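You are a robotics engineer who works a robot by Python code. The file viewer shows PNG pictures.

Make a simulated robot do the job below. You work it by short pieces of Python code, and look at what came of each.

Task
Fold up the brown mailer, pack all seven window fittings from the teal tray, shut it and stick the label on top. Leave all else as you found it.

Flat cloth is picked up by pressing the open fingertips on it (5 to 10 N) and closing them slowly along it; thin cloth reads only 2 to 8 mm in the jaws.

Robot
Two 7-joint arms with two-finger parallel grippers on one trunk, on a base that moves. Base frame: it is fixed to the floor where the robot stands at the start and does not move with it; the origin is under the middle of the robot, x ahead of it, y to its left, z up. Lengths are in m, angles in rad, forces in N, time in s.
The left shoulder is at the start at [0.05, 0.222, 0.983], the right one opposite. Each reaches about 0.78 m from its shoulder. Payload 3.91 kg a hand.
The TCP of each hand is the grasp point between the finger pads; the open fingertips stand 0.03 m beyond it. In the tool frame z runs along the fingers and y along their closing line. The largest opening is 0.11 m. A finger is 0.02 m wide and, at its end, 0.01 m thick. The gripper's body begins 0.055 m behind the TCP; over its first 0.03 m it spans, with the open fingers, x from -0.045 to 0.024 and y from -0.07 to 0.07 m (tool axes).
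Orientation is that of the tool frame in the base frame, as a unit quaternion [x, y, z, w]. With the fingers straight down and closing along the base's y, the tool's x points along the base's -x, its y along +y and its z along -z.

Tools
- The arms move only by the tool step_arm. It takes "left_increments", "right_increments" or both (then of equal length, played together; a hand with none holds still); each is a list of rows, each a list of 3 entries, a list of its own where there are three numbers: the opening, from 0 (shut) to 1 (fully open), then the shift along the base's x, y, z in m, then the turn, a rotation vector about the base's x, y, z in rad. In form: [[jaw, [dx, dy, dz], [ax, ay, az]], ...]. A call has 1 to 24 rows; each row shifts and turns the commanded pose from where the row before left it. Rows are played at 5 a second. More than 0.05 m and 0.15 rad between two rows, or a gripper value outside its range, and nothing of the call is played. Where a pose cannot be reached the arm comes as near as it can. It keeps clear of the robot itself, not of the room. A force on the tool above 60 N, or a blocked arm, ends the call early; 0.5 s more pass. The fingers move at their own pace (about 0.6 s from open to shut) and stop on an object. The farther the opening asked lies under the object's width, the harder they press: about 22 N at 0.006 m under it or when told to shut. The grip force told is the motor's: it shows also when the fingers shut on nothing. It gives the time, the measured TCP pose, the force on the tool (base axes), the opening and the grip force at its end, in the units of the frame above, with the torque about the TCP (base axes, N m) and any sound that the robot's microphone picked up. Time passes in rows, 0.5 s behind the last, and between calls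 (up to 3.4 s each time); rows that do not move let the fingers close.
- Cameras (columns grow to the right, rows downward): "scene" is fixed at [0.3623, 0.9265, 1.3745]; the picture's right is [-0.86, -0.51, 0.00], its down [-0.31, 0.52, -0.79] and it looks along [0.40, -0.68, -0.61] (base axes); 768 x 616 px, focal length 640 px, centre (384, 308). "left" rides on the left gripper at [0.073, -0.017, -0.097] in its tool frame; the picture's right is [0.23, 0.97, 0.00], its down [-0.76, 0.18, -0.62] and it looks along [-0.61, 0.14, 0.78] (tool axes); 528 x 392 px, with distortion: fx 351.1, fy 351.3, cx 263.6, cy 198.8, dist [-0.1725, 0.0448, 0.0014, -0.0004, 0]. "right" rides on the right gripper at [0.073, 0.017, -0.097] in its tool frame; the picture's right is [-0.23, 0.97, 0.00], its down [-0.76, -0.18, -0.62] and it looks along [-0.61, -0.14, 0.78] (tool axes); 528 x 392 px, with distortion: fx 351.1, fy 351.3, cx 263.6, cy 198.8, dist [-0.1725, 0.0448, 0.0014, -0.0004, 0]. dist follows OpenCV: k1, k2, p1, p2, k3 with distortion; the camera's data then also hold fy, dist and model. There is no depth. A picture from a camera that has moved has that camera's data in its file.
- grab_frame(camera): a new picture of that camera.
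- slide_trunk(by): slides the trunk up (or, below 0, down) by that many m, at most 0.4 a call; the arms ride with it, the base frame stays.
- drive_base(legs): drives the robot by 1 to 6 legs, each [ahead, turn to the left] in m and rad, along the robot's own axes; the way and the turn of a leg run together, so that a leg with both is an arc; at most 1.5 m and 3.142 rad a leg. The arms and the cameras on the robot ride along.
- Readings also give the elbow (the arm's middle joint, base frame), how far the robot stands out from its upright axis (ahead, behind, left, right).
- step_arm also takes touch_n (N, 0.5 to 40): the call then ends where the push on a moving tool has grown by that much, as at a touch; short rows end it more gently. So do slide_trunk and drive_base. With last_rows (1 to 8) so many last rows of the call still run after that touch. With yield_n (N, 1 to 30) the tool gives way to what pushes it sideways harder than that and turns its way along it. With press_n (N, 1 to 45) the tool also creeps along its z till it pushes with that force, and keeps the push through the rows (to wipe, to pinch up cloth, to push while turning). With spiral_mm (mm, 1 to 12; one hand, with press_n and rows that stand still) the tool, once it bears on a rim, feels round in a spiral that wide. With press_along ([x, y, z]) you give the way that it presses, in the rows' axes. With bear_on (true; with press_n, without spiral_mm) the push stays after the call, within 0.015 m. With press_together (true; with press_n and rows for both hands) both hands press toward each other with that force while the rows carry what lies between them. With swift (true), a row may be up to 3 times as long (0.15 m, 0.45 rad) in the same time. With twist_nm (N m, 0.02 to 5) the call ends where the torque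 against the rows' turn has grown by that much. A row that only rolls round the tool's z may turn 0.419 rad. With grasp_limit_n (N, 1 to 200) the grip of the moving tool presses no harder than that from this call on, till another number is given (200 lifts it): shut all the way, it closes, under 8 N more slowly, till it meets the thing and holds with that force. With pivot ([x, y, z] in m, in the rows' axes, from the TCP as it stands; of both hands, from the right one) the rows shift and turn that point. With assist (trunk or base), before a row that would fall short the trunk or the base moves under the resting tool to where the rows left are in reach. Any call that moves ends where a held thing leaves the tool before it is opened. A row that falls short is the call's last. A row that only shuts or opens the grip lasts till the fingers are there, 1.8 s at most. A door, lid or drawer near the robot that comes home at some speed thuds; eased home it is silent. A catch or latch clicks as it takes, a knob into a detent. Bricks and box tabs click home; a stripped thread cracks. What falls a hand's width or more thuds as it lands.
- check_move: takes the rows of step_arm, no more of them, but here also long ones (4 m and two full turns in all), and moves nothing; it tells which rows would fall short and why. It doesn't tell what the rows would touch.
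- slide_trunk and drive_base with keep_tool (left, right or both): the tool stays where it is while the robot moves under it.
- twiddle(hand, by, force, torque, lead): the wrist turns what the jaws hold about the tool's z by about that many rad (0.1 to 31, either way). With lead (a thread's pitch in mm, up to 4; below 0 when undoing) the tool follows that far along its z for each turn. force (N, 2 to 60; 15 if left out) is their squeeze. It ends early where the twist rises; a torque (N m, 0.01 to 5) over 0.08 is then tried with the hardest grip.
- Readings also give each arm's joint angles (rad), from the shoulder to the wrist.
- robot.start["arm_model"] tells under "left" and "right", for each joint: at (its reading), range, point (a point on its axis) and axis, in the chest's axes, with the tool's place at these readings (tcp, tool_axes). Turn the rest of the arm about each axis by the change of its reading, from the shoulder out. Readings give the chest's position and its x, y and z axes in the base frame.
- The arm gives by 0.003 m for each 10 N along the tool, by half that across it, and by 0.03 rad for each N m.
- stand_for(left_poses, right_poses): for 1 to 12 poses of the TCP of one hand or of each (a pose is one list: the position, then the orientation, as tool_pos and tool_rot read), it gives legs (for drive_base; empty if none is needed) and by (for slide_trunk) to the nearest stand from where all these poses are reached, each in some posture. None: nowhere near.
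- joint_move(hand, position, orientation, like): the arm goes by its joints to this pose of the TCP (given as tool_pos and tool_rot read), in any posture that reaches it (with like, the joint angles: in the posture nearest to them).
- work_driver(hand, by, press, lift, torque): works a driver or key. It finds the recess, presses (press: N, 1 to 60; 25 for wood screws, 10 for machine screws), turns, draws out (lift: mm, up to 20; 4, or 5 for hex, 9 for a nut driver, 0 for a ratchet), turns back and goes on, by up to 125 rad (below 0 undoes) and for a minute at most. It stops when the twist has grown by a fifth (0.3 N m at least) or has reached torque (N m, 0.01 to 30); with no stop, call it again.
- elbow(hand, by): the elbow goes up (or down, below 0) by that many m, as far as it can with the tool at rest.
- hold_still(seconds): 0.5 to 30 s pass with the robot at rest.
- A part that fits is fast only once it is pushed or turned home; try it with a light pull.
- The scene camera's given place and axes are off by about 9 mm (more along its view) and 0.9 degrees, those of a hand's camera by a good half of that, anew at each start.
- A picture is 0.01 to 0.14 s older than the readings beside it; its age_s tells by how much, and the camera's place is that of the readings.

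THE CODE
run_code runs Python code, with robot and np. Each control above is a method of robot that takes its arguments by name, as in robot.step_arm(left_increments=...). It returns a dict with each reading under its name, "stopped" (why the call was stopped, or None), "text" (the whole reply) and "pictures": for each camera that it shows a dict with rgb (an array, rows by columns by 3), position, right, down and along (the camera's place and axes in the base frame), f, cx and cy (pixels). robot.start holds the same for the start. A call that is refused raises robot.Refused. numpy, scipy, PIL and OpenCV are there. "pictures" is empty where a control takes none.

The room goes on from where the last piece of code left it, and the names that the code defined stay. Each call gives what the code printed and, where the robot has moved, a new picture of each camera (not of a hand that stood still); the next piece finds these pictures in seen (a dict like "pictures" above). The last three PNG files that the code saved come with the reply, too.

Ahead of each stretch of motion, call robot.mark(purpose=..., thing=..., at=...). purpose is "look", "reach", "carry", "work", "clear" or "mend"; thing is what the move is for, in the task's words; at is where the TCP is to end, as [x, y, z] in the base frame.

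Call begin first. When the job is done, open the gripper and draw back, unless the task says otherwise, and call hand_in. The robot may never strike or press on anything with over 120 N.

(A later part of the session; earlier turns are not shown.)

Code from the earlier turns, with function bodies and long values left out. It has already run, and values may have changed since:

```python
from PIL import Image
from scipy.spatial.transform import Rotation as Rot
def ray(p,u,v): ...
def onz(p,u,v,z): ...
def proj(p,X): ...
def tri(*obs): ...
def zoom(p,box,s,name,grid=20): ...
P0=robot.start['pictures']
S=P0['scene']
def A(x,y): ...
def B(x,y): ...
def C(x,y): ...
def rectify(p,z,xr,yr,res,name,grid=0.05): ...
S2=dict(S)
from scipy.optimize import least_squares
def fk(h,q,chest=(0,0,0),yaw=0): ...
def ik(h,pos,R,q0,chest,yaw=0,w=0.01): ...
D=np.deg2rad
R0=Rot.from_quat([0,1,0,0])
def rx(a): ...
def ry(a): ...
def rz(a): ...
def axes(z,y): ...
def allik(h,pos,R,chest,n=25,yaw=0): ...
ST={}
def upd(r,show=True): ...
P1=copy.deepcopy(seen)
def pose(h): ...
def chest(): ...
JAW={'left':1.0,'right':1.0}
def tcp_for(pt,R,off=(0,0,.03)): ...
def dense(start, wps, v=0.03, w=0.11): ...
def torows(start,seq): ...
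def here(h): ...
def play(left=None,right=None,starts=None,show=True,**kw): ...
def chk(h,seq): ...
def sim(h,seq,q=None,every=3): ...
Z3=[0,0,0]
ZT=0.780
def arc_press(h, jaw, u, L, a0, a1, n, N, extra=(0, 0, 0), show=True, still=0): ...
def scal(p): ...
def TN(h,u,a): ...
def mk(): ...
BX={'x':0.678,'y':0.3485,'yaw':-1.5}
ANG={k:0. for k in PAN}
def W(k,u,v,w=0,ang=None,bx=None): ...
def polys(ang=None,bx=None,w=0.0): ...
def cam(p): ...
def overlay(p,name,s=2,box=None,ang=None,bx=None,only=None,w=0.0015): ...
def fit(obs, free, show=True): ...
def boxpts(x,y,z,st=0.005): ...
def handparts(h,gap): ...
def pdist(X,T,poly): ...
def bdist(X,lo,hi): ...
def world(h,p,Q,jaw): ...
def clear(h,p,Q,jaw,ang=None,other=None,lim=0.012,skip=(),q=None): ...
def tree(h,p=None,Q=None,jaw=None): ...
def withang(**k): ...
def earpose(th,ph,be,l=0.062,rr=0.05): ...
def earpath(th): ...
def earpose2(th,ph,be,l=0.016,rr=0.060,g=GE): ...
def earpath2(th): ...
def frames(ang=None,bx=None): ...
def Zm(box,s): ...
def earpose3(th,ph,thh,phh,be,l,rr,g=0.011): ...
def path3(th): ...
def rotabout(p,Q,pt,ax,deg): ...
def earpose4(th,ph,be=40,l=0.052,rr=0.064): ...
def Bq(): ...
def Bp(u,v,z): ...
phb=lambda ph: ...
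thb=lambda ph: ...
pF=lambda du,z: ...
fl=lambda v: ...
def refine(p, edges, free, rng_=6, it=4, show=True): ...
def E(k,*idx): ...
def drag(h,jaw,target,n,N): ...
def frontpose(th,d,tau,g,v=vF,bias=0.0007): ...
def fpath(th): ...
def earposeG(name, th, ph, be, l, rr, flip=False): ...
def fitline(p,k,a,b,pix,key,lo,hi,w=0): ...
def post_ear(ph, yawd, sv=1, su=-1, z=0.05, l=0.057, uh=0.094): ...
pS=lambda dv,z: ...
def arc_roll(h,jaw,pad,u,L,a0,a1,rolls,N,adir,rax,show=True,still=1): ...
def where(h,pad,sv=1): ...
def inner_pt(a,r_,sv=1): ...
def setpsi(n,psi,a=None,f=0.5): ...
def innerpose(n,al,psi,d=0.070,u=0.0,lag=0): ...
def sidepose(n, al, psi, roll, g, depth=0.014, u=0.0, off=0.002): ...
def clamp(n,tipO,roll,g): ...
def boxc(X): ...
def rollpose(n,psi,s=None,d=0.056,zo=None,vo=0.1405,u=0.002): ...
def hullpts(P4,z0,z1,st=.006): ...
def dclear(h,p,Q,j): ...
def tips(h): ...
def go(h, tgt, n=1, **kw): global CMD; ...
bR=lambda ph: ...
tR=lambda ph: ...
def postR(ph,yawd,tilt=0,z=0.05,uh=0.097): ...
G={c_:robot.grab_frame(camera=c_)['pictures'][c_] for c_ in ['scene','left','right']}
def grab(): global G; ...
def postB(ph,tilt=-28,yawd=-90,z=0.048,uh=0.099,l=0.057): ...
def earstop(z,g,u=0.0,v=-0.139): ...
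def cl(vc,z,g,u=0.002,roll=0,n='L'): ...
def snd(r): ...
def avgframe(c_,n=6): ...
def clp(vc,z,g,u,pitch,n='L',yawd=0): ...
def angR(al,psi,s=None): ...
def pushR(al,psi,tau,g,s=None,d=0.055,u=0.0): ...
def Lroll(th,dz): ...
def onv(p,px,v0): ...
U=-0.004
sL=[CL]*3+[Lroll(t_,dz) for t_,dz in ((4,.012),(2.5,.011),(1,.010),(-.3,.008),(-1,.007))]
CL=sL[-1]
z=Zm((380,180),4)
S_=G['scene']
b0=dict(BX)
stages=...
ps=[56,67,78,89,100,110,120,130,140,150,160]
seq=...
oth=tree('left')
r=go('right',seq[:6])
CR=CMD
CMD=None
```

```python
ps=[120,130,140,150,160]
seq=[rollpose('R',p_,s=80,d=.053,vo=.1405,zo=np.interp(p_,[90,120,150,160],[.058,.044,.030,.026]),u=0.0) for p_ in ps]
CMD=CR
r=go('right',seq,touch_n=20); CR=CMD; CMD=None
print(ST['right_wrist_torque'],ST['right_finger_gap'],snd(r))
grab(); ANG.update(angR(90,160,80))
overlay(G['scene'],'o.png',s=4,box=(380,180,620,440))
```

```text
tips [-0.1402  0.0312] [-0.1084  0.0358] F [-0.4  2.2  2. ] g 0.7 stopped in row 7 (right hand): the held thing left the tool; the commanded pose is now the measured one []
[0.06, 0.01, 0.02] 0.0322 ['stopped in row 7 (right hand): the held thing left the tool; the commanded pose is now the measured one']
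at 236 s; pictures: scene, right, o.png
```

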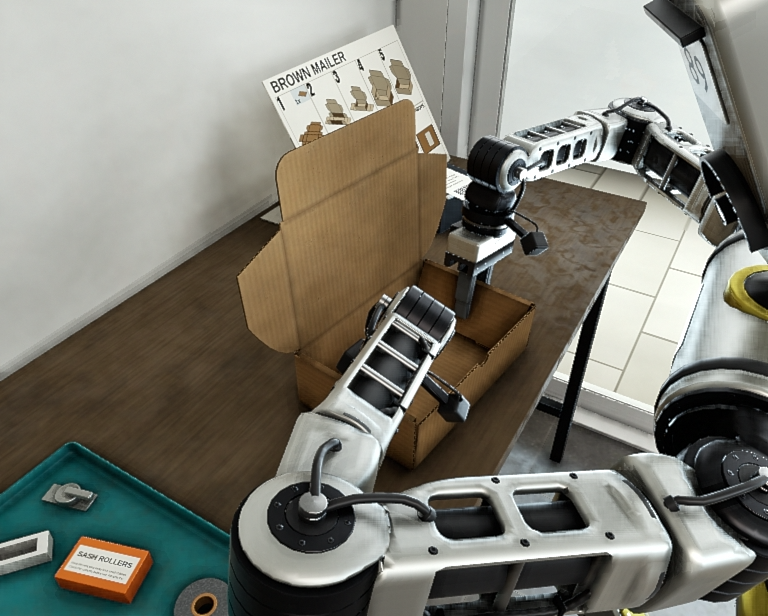

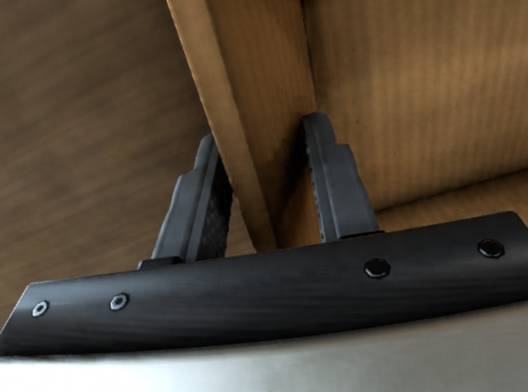

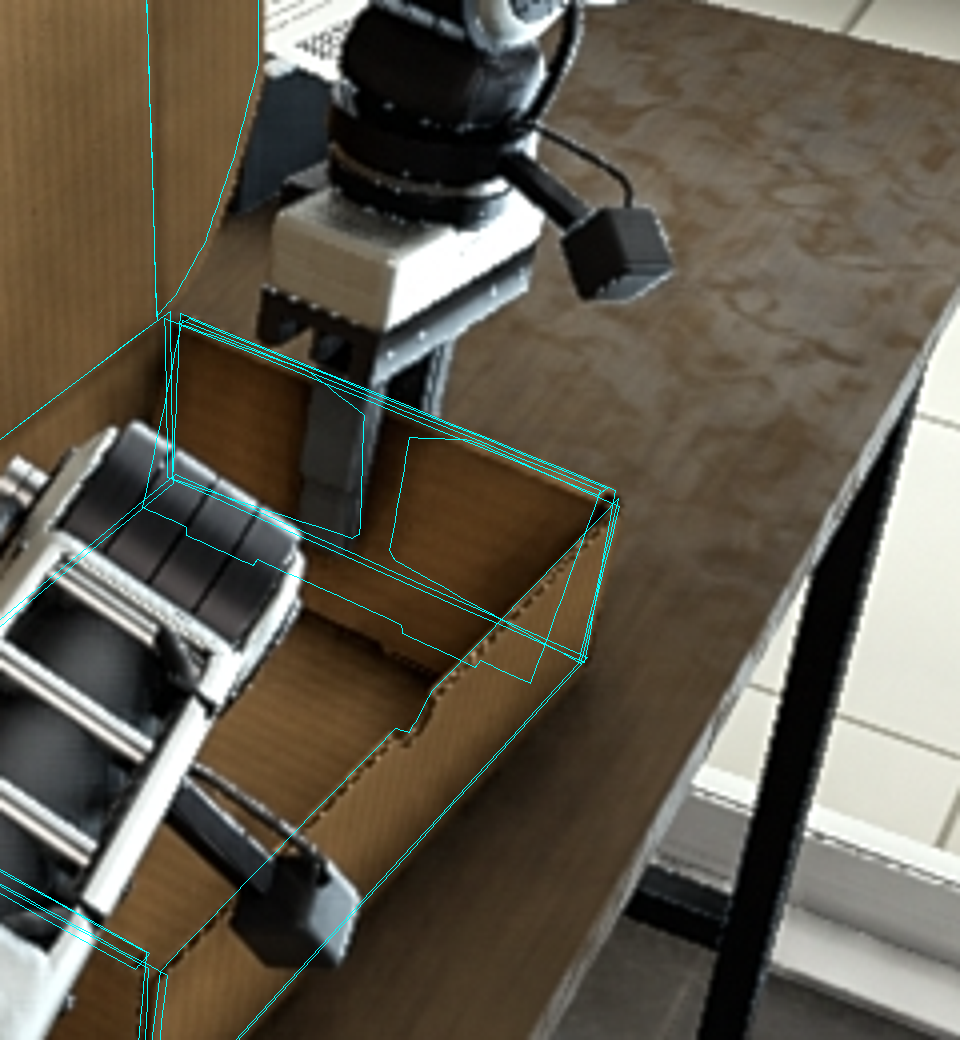

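```python
seq=dense(here('right'),[(*clp(.1275,.026,.025,0.004,9,'R'),2),(*clp(.1315,.023,.017,0.008,18,'R'),2),(*clp(.1345,.022,.010,0.011,26,'R'),2),(*clp(.1352,.021,.004,0.012,26,'R'),2)])
chk('right',seq); print(clear('right',*seq[-1],other=tree('left'),lim=.015,skip=('innerR','sideR','earFR','earBR','spineR')))
CMD=None
r=go('right',seq); CR=CMD; CMD=None
print(ST['right_wrist_torque'],ST['right_finger_gap'],snd(r))
grab()
im=Image.fromarray(G['right']['rgb']); im.resize((im.width*2,im.height*2),Image.LANCZOS).save('r.png')
zoom(G['scene'],(400,220,580,400),6,'z.png',grid=0)
```

```text
right 8 every row is in reach
['f+/base 14', 'f-/base 14', 'body/earFR 11', 'body/sideR 7', 'body/spineR 6', 'body/innerR 6']
tips [-0.1414  0.0308] [-0.1172  0.0315] F [-11.6   8.9  27.8] g 19.2  []
[0.68, 0.25, 0.26] 0.0242 []
at 238 s; pictures: scene, right, r.png, z.png
```

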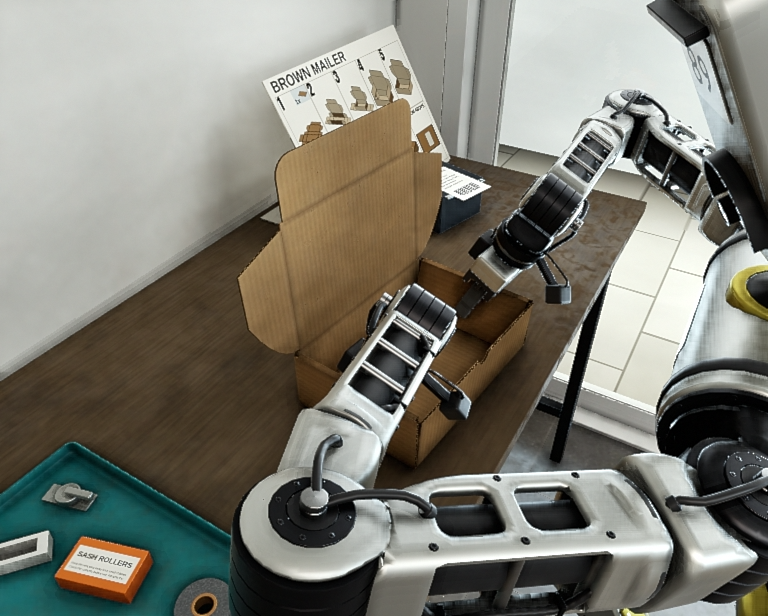

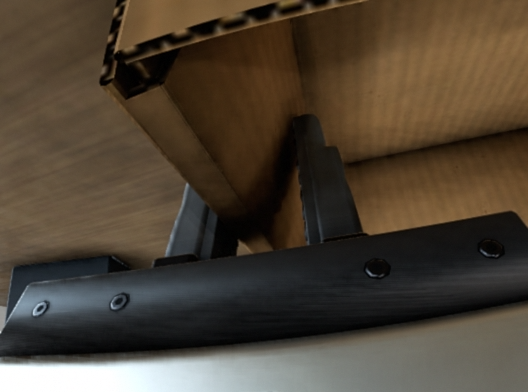

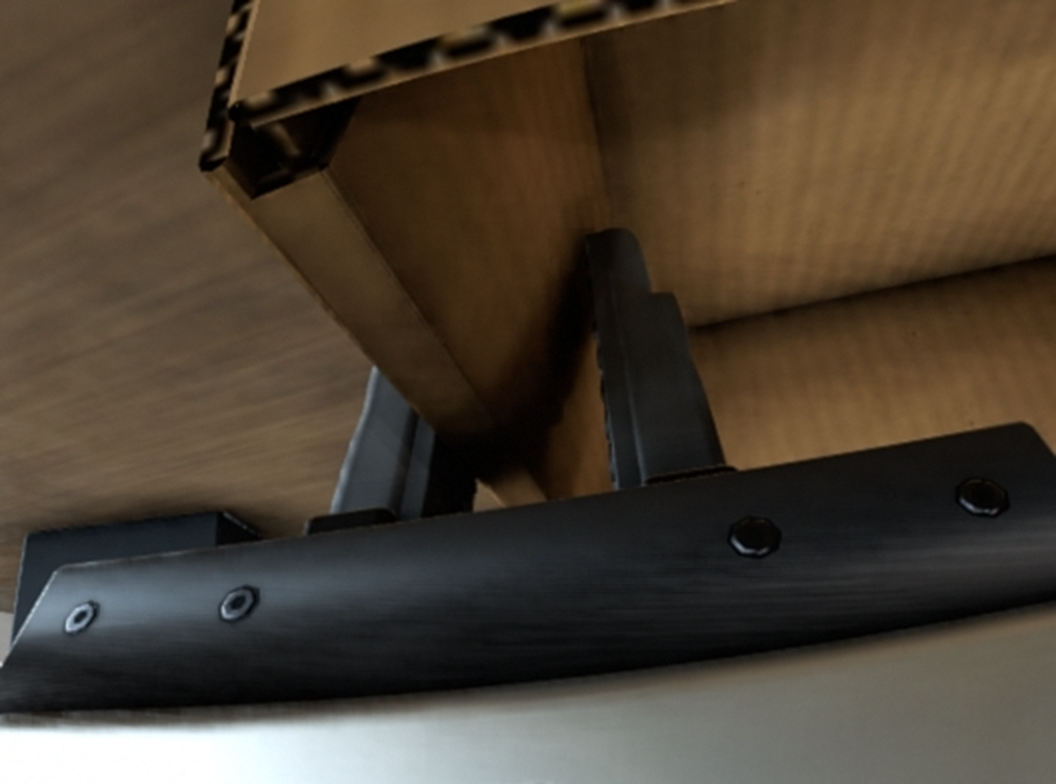

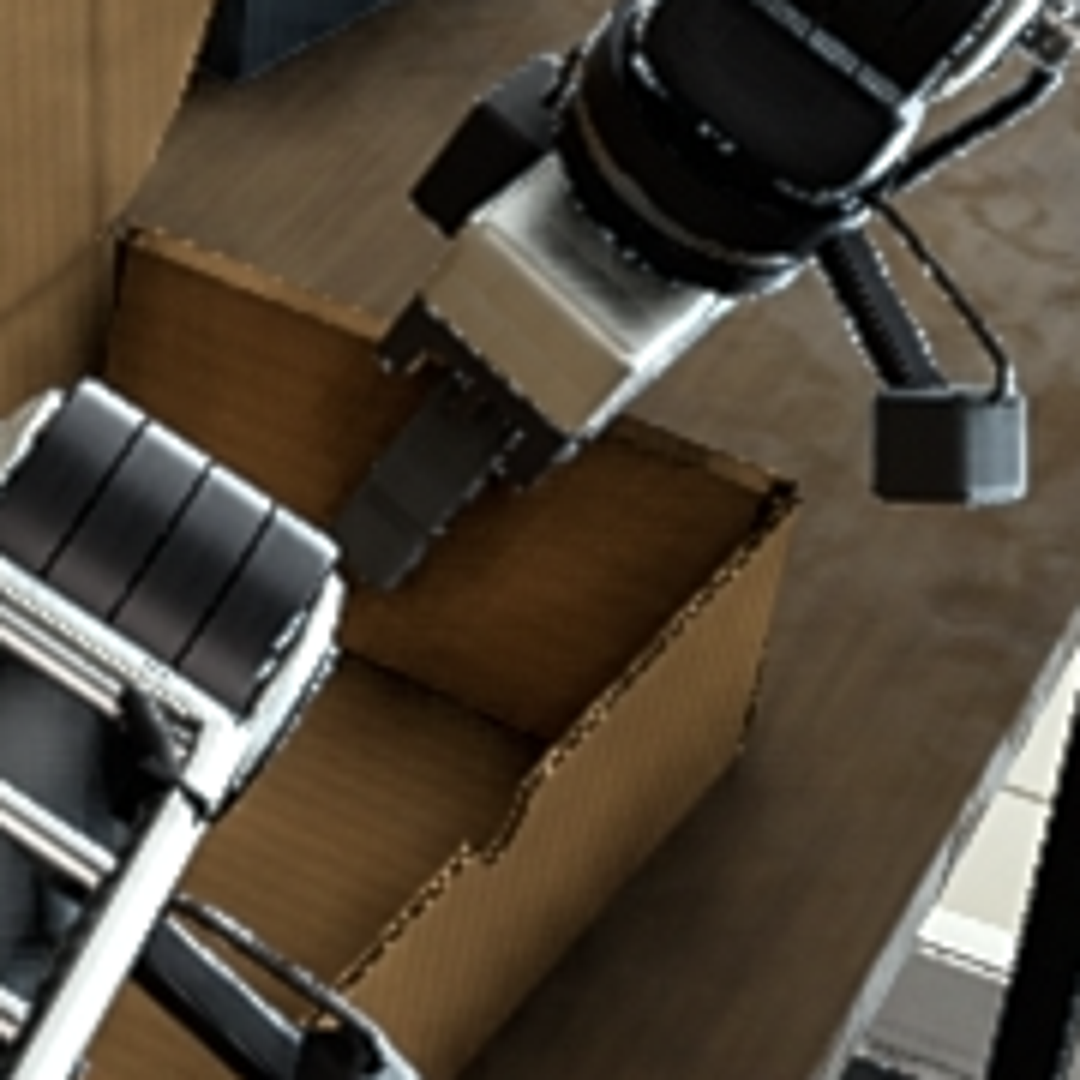

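```python
print(boxc(pose('right')[0]+pose('right')[1].apply([0,0,.03])), ST['left_ft_force'])
robot.mark(purpose='work',thing='right inner wall of the brown mailer',at=fl(clp(.132,.033,0,0.010,26,'R')[0]))
CMD=CR
r=go('right',[clp(.131,.027,.004,0.010,26,'R'),clp(.131,.033,0.0,0.009,26,'R'),clp(.131,.034,0.0,0.009,26,'R')]); CR=CMD; CMD=None
print(ST['right_wrist_torque'],ST['right_finger_gap'],snd(r),ST['left_ft_force'])
grab()
im=Image.fromarray(G['right']['rgb']); im.resize((im.width*2,im.height*2),Image.LANCZOS).save('r.png')
```

```text
[ 0.0067 -0.1293  0.0312] [2.7, -4.3, 3.3]
tips [-0.1407  0.0328] [-0.1167  0.0333] F [-2.7  4.1  0.6] g 20.1  []
[0.7, -0.13, 0.33] 0.024 [] [0.8, -4.5, 3.2]
at 239 s; pictures: scene, r.png
```

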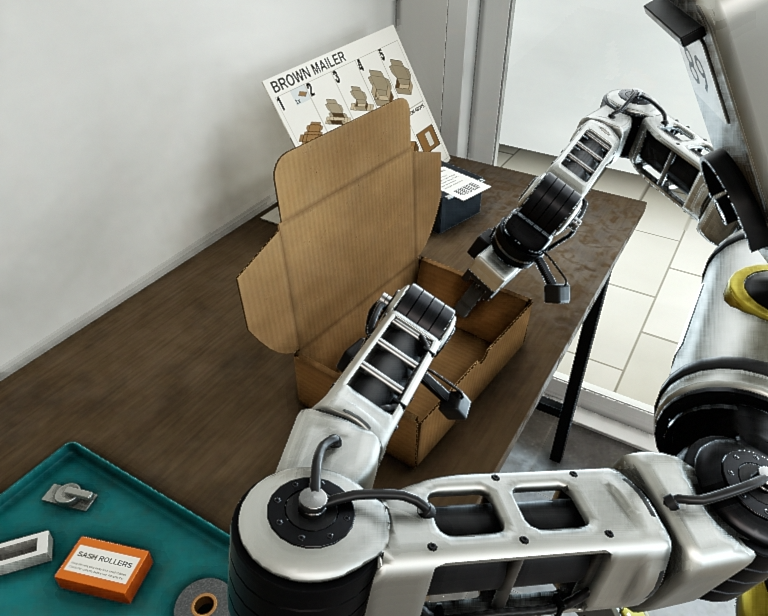

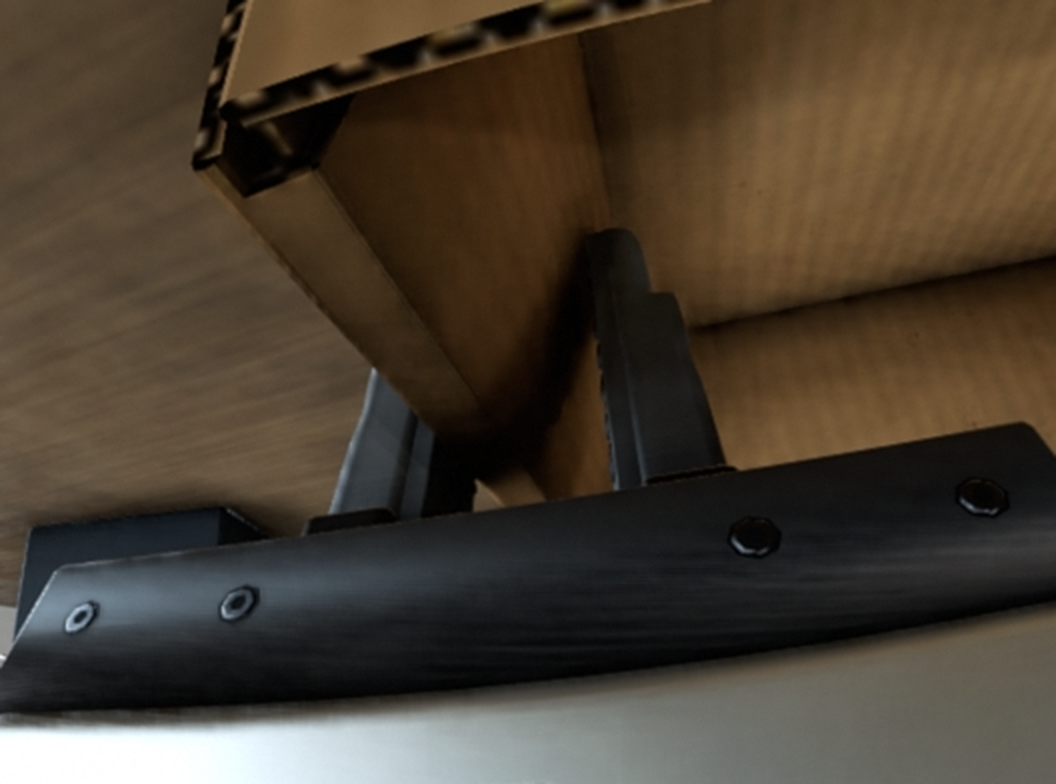

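```python
CMD=CR
seq=[clp(.1265,.033,.033,0.009,26,'R'),clp(.125,.024,.036,0.007,19,'R'),clp(.124,.015,.037,0.005,12,'R'),clp(.124,.0095,.037,0.004,9,'R'),clp(.126,.0095,.028,0.004,9,'R'),clp(.131,.010,.014,0.004,9,'R'),clp(.135,.011,0.0,0.004,9,'R'),clp(.1355,.011,0.0,0.004,9,'R')]
r=go('right',seq); CR=CMD; CMD=None
print(ST['right_wrist_torque'],ST['right_finger_gap'],snd(r),ST['left_ft_force'])
grab()
im=Image.fromarray(G['right']['rgb']); im.resize((im.width*2,im.height*2),Image.LANCZOS).save('r.png')
```

```text
tips [-0.1412  0.0108] [-0.1319  0.0109] F [0.2 0.7 2. ] g 20.9  []
[0.02, 0.16, 0.23] 0.0093 [] [1.6, -2.6, 3.8]
at 242 s; pictures: scene, right, r.png
```

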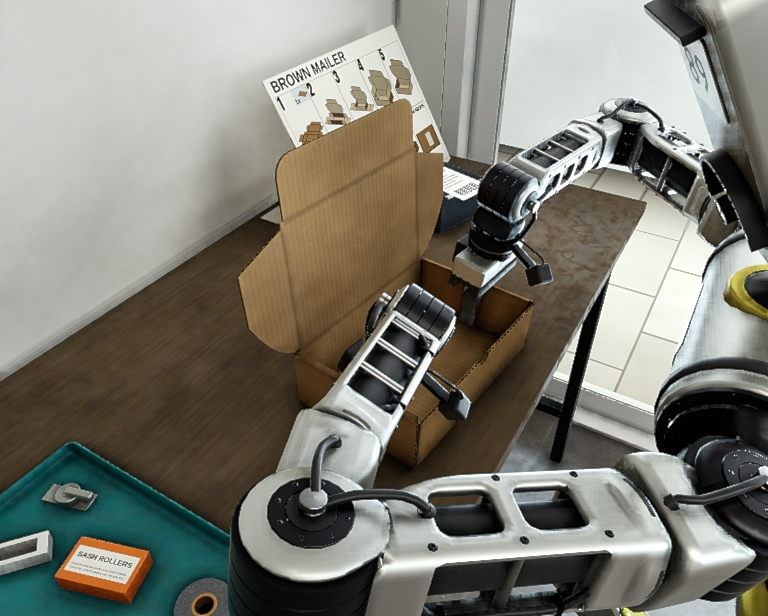

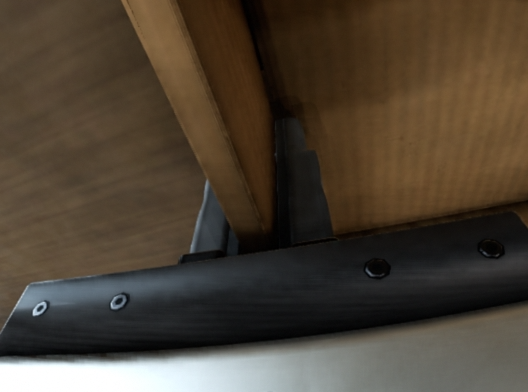

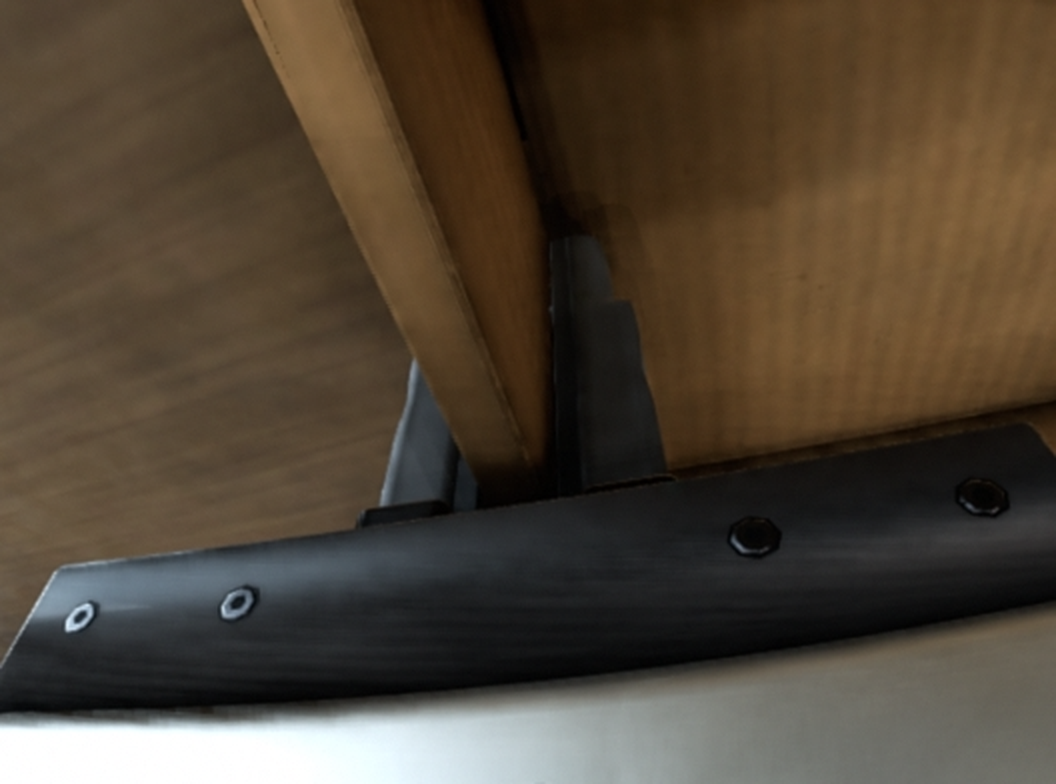

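```python
CMD=CR
robot.mark(purpose='work',thing='tabs of the right inner wall of the brown mailer',at=fl(clp(.136,.013,0,0.012,25,'R')[0]))
seq=[clp(.136,.011,.0085,0.004,9,'R'),clp(.136,.013,.0085,0.007,15,'R'),clp(.136,.017,.0085,0.010,21,'R'),clp(.136,.018,.0085,0.012,25,'R')]
r=play(right=seq,starts={'right':CR}); CR=seq[-1]
print(snd(r))
j=.0055/.11
r=upd(robot.step_arm(right_increments=[[j,Z3,Z3]]*6,press_n=36,press_along=[0,0,-1])); JAW['right']=j
print(boxc(pose('right')[0]+pose('right')[1].apply([0,0,.03])),snd(r))
grab()
im=Image.fromarray(G['right']['rgb']); im.resize((im.width*2,im.height*2),Image.LANCZOS).save('r.png')
```

```text
stopped: None
  L [0.6593, 0.4833, 0.8204] F [-0.6, -2.9, 5.3] T [-0.12, 0.33, -0.31] gap 0.0091 g 22.4 q [ 1.83  0.82 -1.82  2.22  1.24 -1.3   1.34]
  R [0.6283, 0.2154, 0.8233] F [1.8, 1.5, -1.3] T [0.02, 0.13, -0.1] gap 0.0095 g 4.7 q [ 1.71  0.73 -1.66  2.29 -1.92  1.55 -1.45]
  > right joints allow a turn about the tool's z of: [4.712, -1.571]
  > heard: click, click
['heard: click, click']
stopped: None
  L [0.6588, 0.4842, 0.8204] F [0.5, -2.7, 3.1] T [-0.12, 0.49, -0.17] gap 0.0091 g 22.3 q [ 1.83  0.82 -1.82  2.22  1.25 -1.3   1.34]
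  R [0.6281, 0.2143, 0.819] F [3.0, -3.0, 35.2] T [-0.07, 1.02, -0.1] gap 0.0092 g 12.2 q [ 1.7   0.73 -1.66  2.28 -1.93  1.54 -1.45]
  > right joints allow a turn about the tool's z of: [4.712, -1.745]
[ 0.0129 -0.1377  0.0117] []
at 245 s; pictures: scene, right, r.png
```

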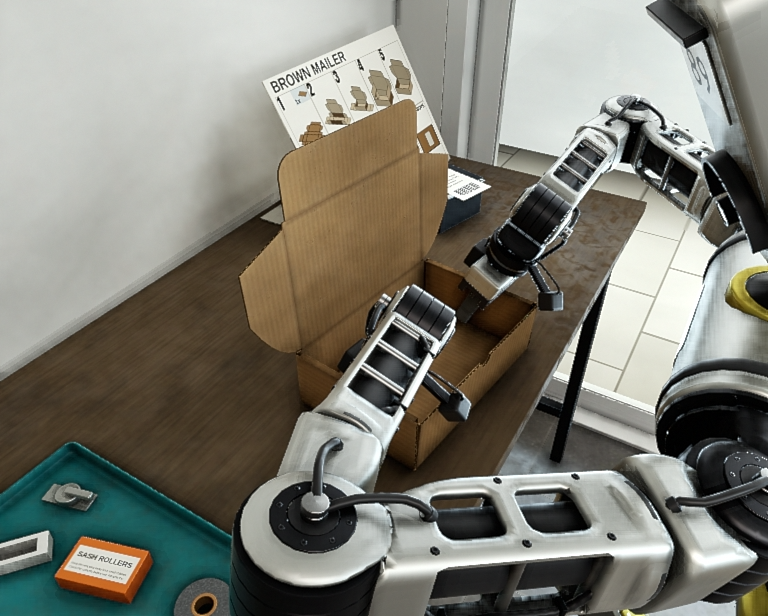

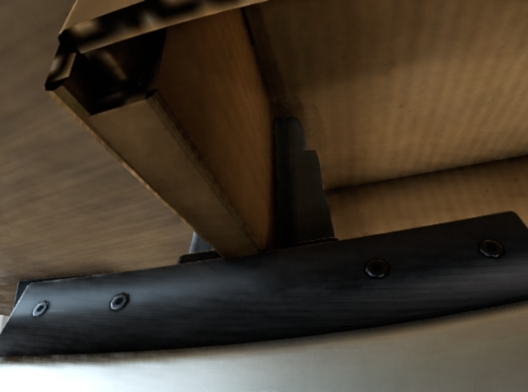

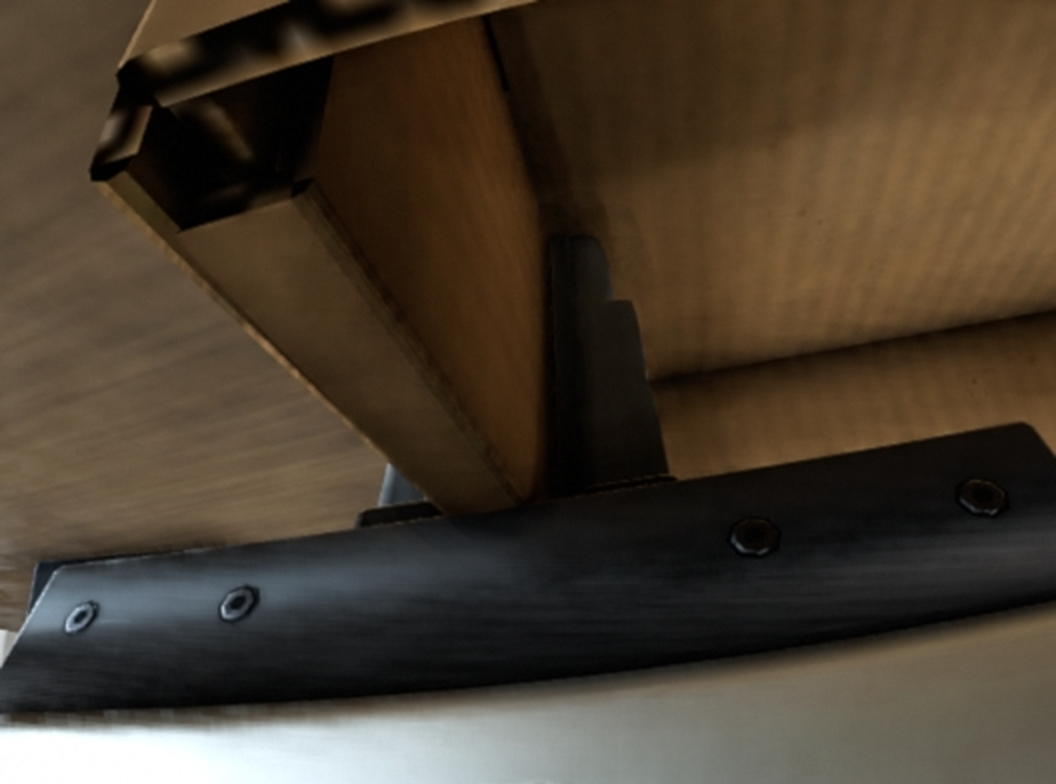

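```python
for nm,P_ in (('P0',P0),('P1',P1)): print(nm,{k:(np.round(v['position'],3),np.round(v['along'],2)) for k,v in P_.items()})
im=Image.fromarray(P1['left']['rgb']); im.resize((im.width*3,im.height*3),Image.LANCZOS).save('a.png')
zoom(S2 if isinstance(S2,dict) else S,(0,420,400,616),4,'b.png',grid=0)
im=Image.fromarray(P0['left']['rgb']); im.resize((im.width*2,im.height*2),Image.LANCZOS).save('c.png')
```

```text
P0 {'scene': (array([0.362, 0.926, 1.374]), array([ 0.4 , -0.68, -0.61])), 'right': (array([0.33 , 0.041, 1.09 ]), array([ 0.61, -0.14, -0.78])), 'left': (array([0.262, 0.392, 1.117]), array([ 0.61,  0.14, -0.78]))}
P1 {'scene': (array([0.362, 0.926, 1.374]), array([ 0.4 , -0.68, -0.61])), 'right': (array([0.572, 0.386, 1.089]), array([ 0.6 , -0.15, -0.78])), 'left': (array([0.505, 0.737, 1.118]), array([ 0.61,  0.14, -0.78]))}
at 245 s; pictures: a.png, b.png, c.png
```

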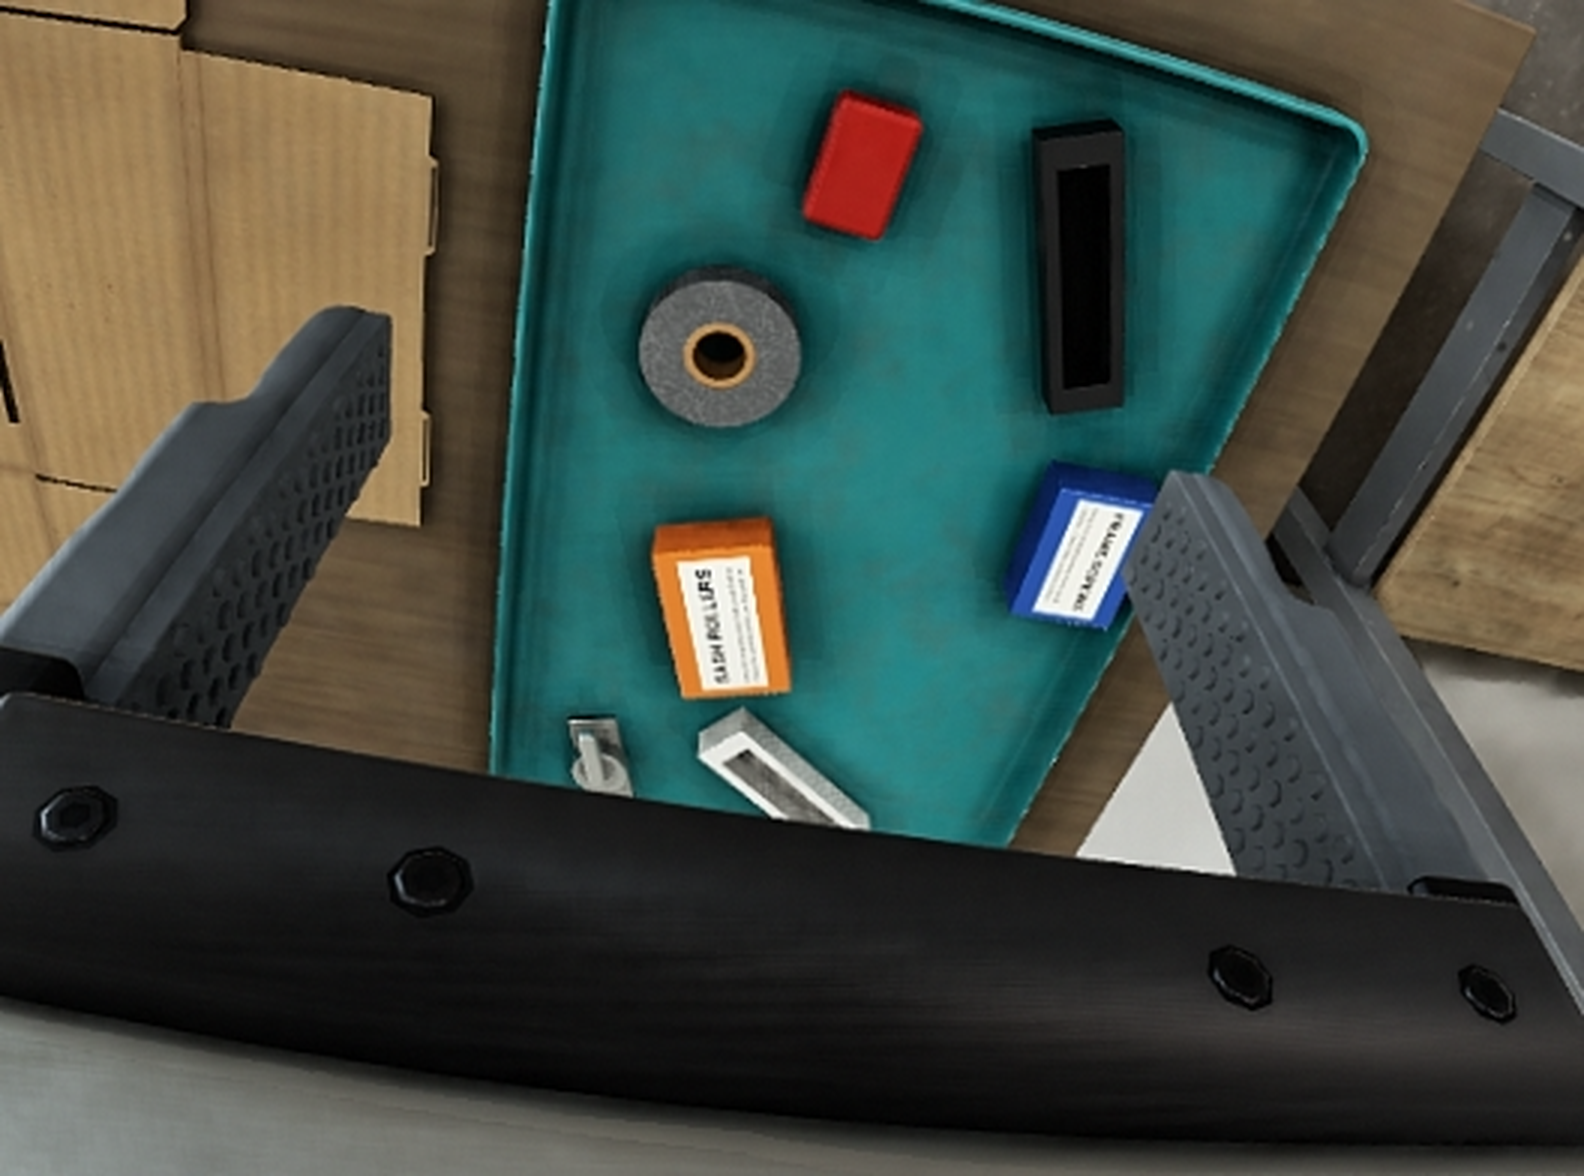

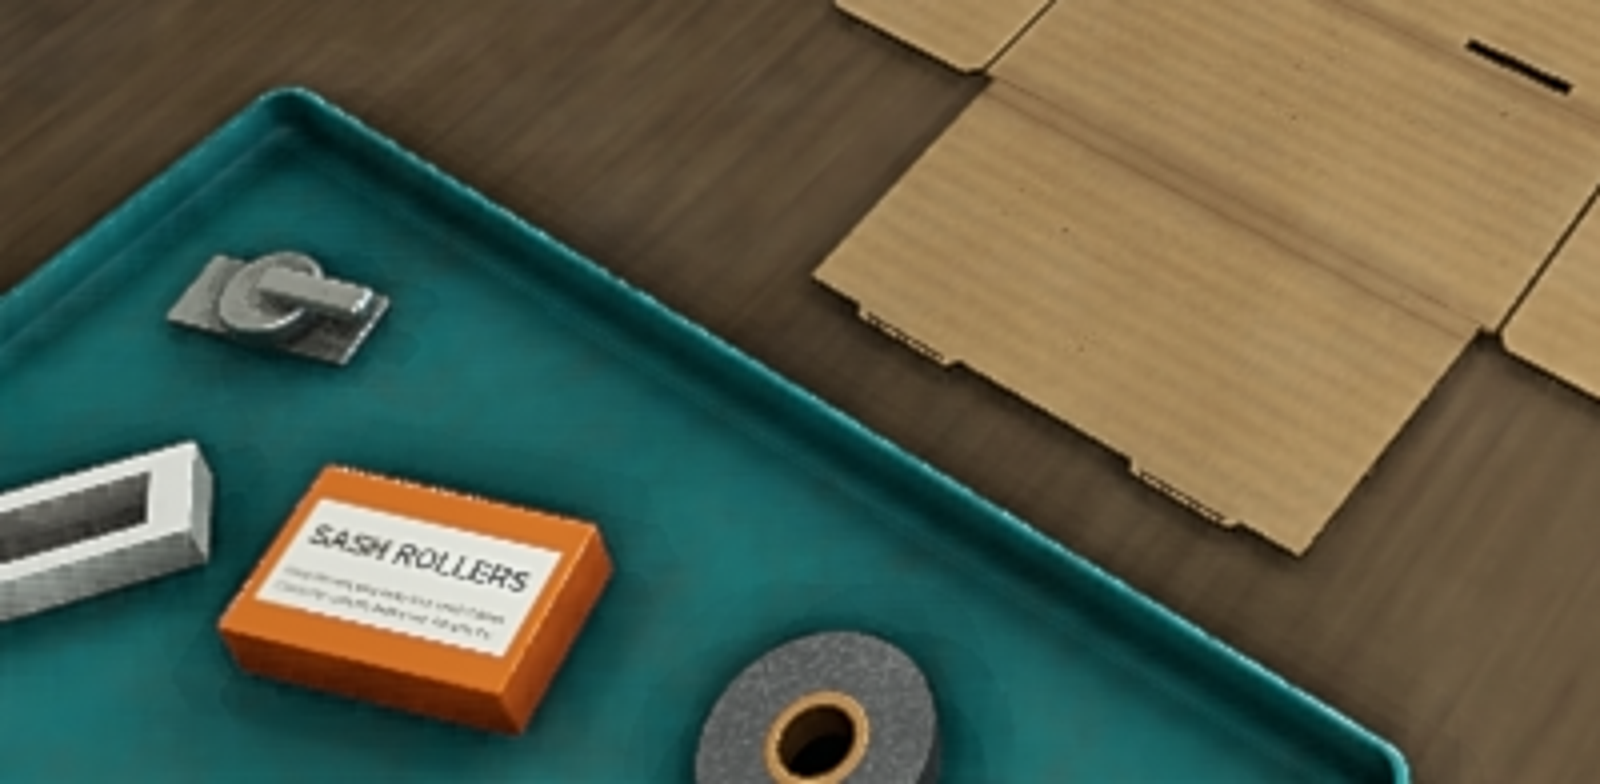

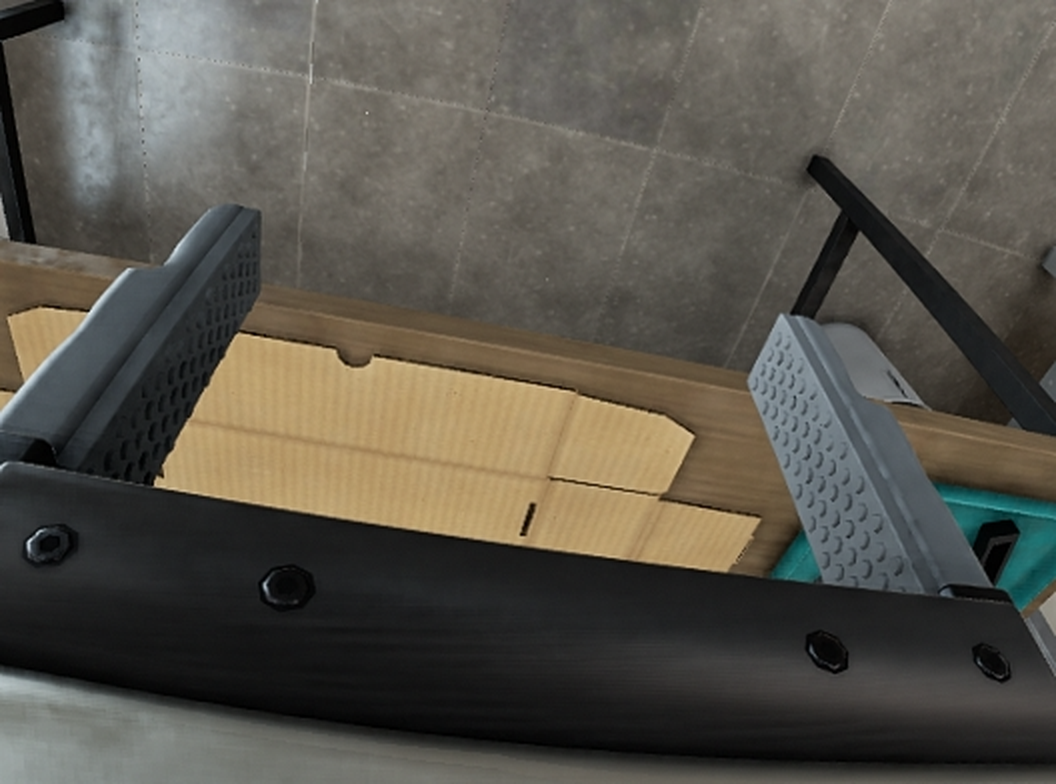

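```python
ZF=0.783
PL=P1['left']; PS=cam(S2 if isinstance(S2,dict) else S)
a3=Zm((0,0),3); a4=Zm((0,420),4)
IT={}
def corner(x,sx,sy,top): 
    return np.array([x[0],x[1],ZF])+rz(x[2]).apply([sx*x[3]/2,sy*x[4]/2,x[5]*top])
def fitbox(nm,x0,obs,prior=(0,0,0,0,0,0)):
    f=lambda x:np.r_[np.concatenate([proj(p,corner(x,*c))[0]-px for p,c,px in obs]),(np.array(x)-x0)*np.array(prior)]
    s=least_squares(f,x0,x_scale=[.001,.001,1,.001,.001,.001]);IT[nm]=s.x;print(nm,s.x.round(4),'rms',np.sqrt((s.fun**2).mean()).round(2))
oL=[(PL,(-1,-1,1),a3(652,555)),(PL,(-1,1,1),a3(772,543)),(PL,(1,1,1),a3(790,692)),(PL,(1,-1,1),a3(683,699)),(PL,(-1,-1,0),a3(657,525)),(PL,(-1,1,0),a3(768,517))]
oS=[(PS,(1,-1,1),a4(330,466)),(PS,(-1,-1,1),a4(596,524)),(PS,(-1,1,1),a4(500,697)),(PS,(1,1,1),a4(219,625)),(PS,(-1,-1,0),a4(612,567)),(PS,(-1,1,0),a4(521,735)),(PS,(1,1,0),a4(241,671))]
fitbox('orangeS',[.77,.77,17,.07,.047,.02],oS); fitbox('orange',[.77,.77,17,.07,.047,.02],oL)
fitbox('black',[.61,.86,22,.1,.028,.015],[(PL,(-1,-1,1),a3(1040,142)),(PL,(-1,1,1),a3(1122,132)),(PL,(1,1,1),a3(1125,407)),(PL,(1,-1,1),a3(1053,414)),(PL,(-1,-1,0),a3(1033,128)),(PL,(-1,1,0),a3(1112,119)),(PL,(1,-1,0),a3(1043,398))])
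fitbox('red',[.59,.78,0,.043,.029,.015],[(PL,(-1,-1,1),a3(845,95)),(PL,(-1,1,1),a3(925,117)),(PL,(1,1,1),a3(882,243)),(PL,(1,-1,1),a3(802,217))],prior=(0,0,0,0,0,1000))
fitbox('blue',[.7,.89,0,.06,.04,.025],[(PL,(-1,-1,1),a3(1062,490)),(PL,(1,-1,1),a3(1012,615)),(PL,(1,1,1),a3(1105,628)),(PL,(-1,-1,0),a3(1052,463)),(PL,(1,-1,0),a3(1005,590))])
fitbox('whiteS',[.87,.82,52,.1,.028,.015],[(PS,(-1,-1,1),a4(194,441)),(PS,(-1,1,1),a4(192,536)),(PS,(-1,-1,0),a4(213,480)),(PS,(-1,1,0),a4(210,562))],prior=(0,0,0,1000,0,0))
print([onz(PS,*a4(*q),IT['whiteS'][5]+ZF).round(4) for q in ((194,441),(192,536),(0,490),(0,590))])
print([onz(PL,*a3(*q),IT['whiteS'][5]+ZF).round(4) for q in ((698,755),(742,733),(770,815),(850,825))])
fitbox('latchS',[.87,.73,20,.06,.028,.003],[(PS,(1,-1,1),a4(218,256)),(PS,(-1,-1,1),a4(389,298)),(PS,(-1,1,1),a4(345,365)),(PS,(1,1,1),a4(168,318))],prior=(0,0,0,0,0,3000))
print([onz(PL,*a3(*q),ZF+.003).round(4) for q in ((568,718),(616,715))],[corner(IT['latchS'],-1,s,1).round(4) for s in(-1,1)])
print('tape',tri((PL,*a3(720,355)),(PS,*a4(817,738))), [onz(PL,*a3(*q),ZF+.02).round(4) for q in ((720,355),(638,355),(802,355),(720,428),(720,280))], onz(PL,*a3(720,264),ZF))
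print('latch cam',tri((PL,*a3(600,773)),(PS,*a4(272,293))),'lever',tri((PL,*a3(588,738)),(PS,*a4(362,298))))
print('rim',[onz(PL,*a3(*q),0.803).round(4) for q in ((1365,140),(1215,465),(1110,650),(1012,842),(548,5),(490,770))])
```

```text
orangeS [ 0.7736  0.7693 17.5581  0.0747  0.0449  0.0188] rms 0.3
orange [ 0.771   0.77   18.2606  0.0754  0.0444  0.0184] rms 0.32
black [ 0.6066  0.8575 22.4519  0.0954  0.0252  0.0139] rms 0.32
red [ 0.5885  0.7779 -4.0119  0.0398  0.0253  0.015 ] rms 0.38
blue [0.7106 0.898  2.7355 0.0602 0.0395 0.0171] rms 0.19
whiteS [ 0.8745  0.8188 51.6804  0.1     0.0268  0.0147] rms 0.43
[array([0.8548, 0.7707, 0.7977]), array([0.8321, 0.7884, 0.7977]), array([0.885 , 0.8047, 0.7977]), array([0.86  , 0.8216, 0.7977])]
[array([0.85  , 0.7726, 0.7977]), array([0.8319, 0.789 , 0.7977]), array([0.8831, 0.8123, 0.7977]), array([0.882 , 0.8509, 0.7977])]
latchS [ 0.8801  0.7289 15.5152  0.0554  0.0213  0.003 ] rms 0.23
[array([0.8522, 0.713 , 0.786 ]), array([0.8453, 0.7339, 0.786 ])] [array([0.8563, 0.7112, 0.786 ]), array([0.8506, 0.7317, 0.786 ])]
tape (array([0.6614, 0.7477, 0.7957]), [0.0014, 0.0014]) [array([0.6563, 0.7473, 0.803 ]), array([0.662, 0.721, 0.803]), array([0.6505, 0.7733, 0.803 ]), array([0.6831, 0.7523, 0.803 ]), array([0.6309, 0.7425, 0.803 ])] [0.6334 0.7418 0.783 ]
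latch cam (array([0.8767, 0.7305, 0.7951]), [0.0013, 0.0013]) lever (array([0.8454, 0.7229, 0.8046]), [0.0019, 0.0019])
rim [array([0.5377, 0.923 , 0.803 ]), array([0.657 , 0.9268, 0.803 ]), array([0.7476, 0.9242, 0.803 ]), array([0.8721, 0.9284, 0.803 ]), array([0.5601, 0.6802, 0.803 ]), array([0.876 , 0.6823, 0.803 ])]
at 245 s; pictures: none, as the robot has not moved
```

```python
ANG.update(sideR=90,spineR=88,innerR=92,earFR=90,earBR=90)
def curve(start,end,vias,fo=(0.15,0.85),jaw=None,vmax=0.045,v0=0.016,v1=0.010,acc=0.012,wmax=0.14):
    # smooth B-spline through control points; orientation turns between the fractions fo of the way
    from scipy.interpolate import BSpline
    C_=np.array([start[0],*vias,end[0]],float);k=min(3,len(C_)-1)
    if len(C_)>4: k=2
    kn=np.r_[[0]*k,np.linspace(0,1,len(C_)-k+1),[1]*k];X=BSpline(kn,C_,k)(np.linspace(0,1,600))
    s=np.r_[0,np.cumsum(np.linalg.norm(np.diff(X,axis=0),axis=1))];L=s[-1]
    rv=(end[1]*start[1].inv()).as_rotvec();ang=np.linalg.norm(rv)
    f=np.clip((s/L-fo[0])/(fo[1]-fo[0]),0,1)
    v=np.minimum(vmax,np.minimum(np.sqrt(v0**2+2*acc*s),np.sqrt(v1**2+2*acc*(L-s))))
    dt=np.maximum(np.diff(s)/v[1:],np.diff(f)*ang/wmax);t=np.r_[0,np.cumsum(dt)];n=int(np.ceil(t[-1]))
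    out=[]
    for ti in np.linspace(0,t[-1],n+1)[1:]:
        fi=np.interp(ti,t,f);si=np.interp(ti,t,s)/L
        j=np.interp(si,*jaw) if jaw else start[2]+(end[2]-start[2])*fi
        out.append((np.array([np.interp(ti,t,X[:,i]) for i in range(3)]),Rot.from_rotvec(rv*fi)*start[1],float(j)))
    return out
ITM={ # x,y,hand yaw,width,pitch, place u,v,hand yaw in box
'black':dict(x=.607,y=.8575,yaw=22.5,w=.025,pit=5,u=.030,v=-.089,by=0,nm='black window pull'),
'red':dict(x=.589,y=.778,yaw=-4,w=.025,pit=4,u=-.043,v=-.089,by=0,nm='red fitting'),
'tape':dict(x=.658,y=.747,yaw=-7,w=.053,pit=6,u=.040,v=.074,by=0,nm='grey tape roll'),
'blue':dict(x=.711,y=.897,yaw=-87.3,w=.060,pit=0,u=-.033,v=.076,by=-90,nm='blue box of frame screws'),
'orange':dict(x=.772,y=.770,yaw=18,w=.045,pit=12,u=.041,v=.005,by=0,nm='orange box of sash rollers'),
'latch':dict(x=.877,y=.7295,yaw=16,w=.026,pit=22,u=-.031,v=.012,by=0,nm='metal sash latch'),
'white':dict(x=.871,y=.817,yaw=52,w=.025,pit=26,u=.028,v=-.047,by=0,nm='white window pull')}
def gposes(k,zt=0.004):
    d=ITM[k];Qg=rz(d['yaw'])*ry(-d['pit'])*R0;Qp=Bq()*rz(d['by'])*ry(-d['pit'])*R0
    z=ZF+zt+0.007*np.sin(D(d['pit']));off=(0,0,.03)
    sh=lambda Q:Q.apply([0,0,1.])*[1,1,0]*0.006   # pad's gripping zone over the middle
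    return (tcp_for(np.r_[d['x'],d['y'],z]+sh(Qg),Qg),Qg,(d['w']+.022)/.11),(tcp_for(Bp(d['u'],d['v'],z-ZT)+sh(Qp),Qp),Qp,0.0)
c_,yaw_=chest()
for k in ITM:
    g,pl=gposes(k)
    q=np.array(ST['left_joint angles'])
    for s_ in dense(here('left'),[(g[0]+[0,0,.08],g[1],0)]): q,e,er=ik('left',s_[0],s_[1],q,c_,yaw_)
    q1,e1,er1=ik('left',g[0],g[1],q,c_,yaw_)
    print(k,q1.round(2),round(e,3),round(e1,3),round(er1,2),clear('left',pl[0],pl[1],(ITM[k]['w']+.008)/.11,lim=.012))
```

```text
black [ 1.95  1.61 -1.85  1.73  1.53 -1.59  0.52] 0.0 0.0 0.0 ['f+/base 4', 'f+/table 7', 'f-/base 4', 'f-/earBR 12', 'f-/spineR 8', 'f-/innerR 8', 'f-/table 7', 'body/sideR 10', 'body/spineR 10', 'body/innerR 10']
red [ 1.95  1.62 -1.84  1.99  1.57 -1.6   0.31] 0.0 0.0 0.0 ['f+/base 4', 'f+/table 7', 'f-/base 4', 'f-/earFR 12', 'f-/spineR 8', 'f-/innerR 8', 'f-/table 7', 'body/sideR 11', 'body/spineR 10', 'body/innerR 10']
tape [ 1.89  1.38 -1.85  1.83  1.6  -1.49  0.33] 0.0 0.0 0.0 ['f+/base 4', 'f+/spineL 9', 'f+/innerL 9', 'f+/table 7', 'f-/base 4', 'f-/table 7', 'body/sideL 10', 'body/spineL 9', 'body/innerL 9']
blue [ 1.8   1.15 -1.85  1.    1.68 -1.56 -1.68] 0.0 0.0 0.0 ['f+/base 4', 'f+/table 7', 'f-/base 4', 'f-/front 7', 'f-/table 7']
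orange [ 1.81  1.08 -1.84  1.38  1.57 -1.36  0.62] 0.0 0.0 0.0 ['f+/base 3', 'f+/table 6', 'f-/base 3', 'f-/table 6']
latch [ 1.71  0.78 -1.8   1.05  1.51 -1.18  0.59] 0.0 0.0 0.0 ['f+/base 3', 'f+/table 6', 'f-/base 3', 'f-/table 6', 'body/front 9']
white [ 1.7   0.74 -1.85  0.86  1.37 -1.26  1.09] 0.0 0.0 0.0 ['f+/base 3', 'f+/table 6', 'f-/base 3', 'f-/table 6', 'cam/front 3']
at 245 s; pictures: none, as the robot has not moved
```

```python
ITM['white']['pit']=18; ITM['latch']['pit']=14; ITM['blue']['u']=-.030; ITM['tape']['u']=.043; ITM['orange']['pit']=8
g,pl=gposes('black')
pL_,QL_=pose('left'); pR_,QR_=pose('right')
stL=(pL_-[0,0,.001],QL_,0.0); stR=(pR_-[0,0,.015],QR_,0.05)
a=(pL_+[0,0,.002],QL_,.03/.11); b=(pR_+[0,0,.002],QR_,.03/.11)
pre=(g[0]+[0,0,.04],g[1],g[2])
sL=[a]+curve(a,pre,[pL_+[0,0,.095],pL_+[-.005,.02,.105],pre[0]+[0,-.08,.055],pre[0]+[0,0,.035]],fo=(.2,.9))
RW=(tcp_for(Bp(-.02,-.27,.125),QR_),QR_,.03/.11)
sR=[b]+curve(b,RW,[pR_+[0,0,.095],pR_+[0,-.015,.112],RW[0]+[0,.03,0]])
for s_ in sL[1:9]: print(boxc(s_[0]+s_[1].apply([0,0,.03])).round(3),clear('left',*s_,lim=.006))
for s_ in sR[1:9]: print(boxc(s_[0]+s_[1].apply([0,0,.03])).round(3),clear('right',*s_,lim=.006))
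chk('left',sL); chk('right',sR); print(len(sL),len(sR))
```

```text
[0.01  0.134 0.037] []
[0.009 0.135 0.071] []
[0.006 0.143 0.113] []
[-0.009  0.186  0.115] []
[-0.023  0.229  0.113] []
[-0.038  0.272  0.111] []
[-0.053  0.314  0.108] []
[-0.067  0.357  0.105] []
[ 0.013 -0.138  0.033] []
[ 0.013 -0.138  0.062] []
[ 0.013 -0.141  0.1  ] []
[ 0.008 -0.166  0.122] []
[-0.007 -0.203  0.124] []
[-0.017 -0.234  0.125] []
[-0.021 -0.257  0.125] []
[-0.02  -0.27   0.125] []
left 14 every row is in reach
right 9 every row is in reach
14 9
at 245 s; pictures: scene
```

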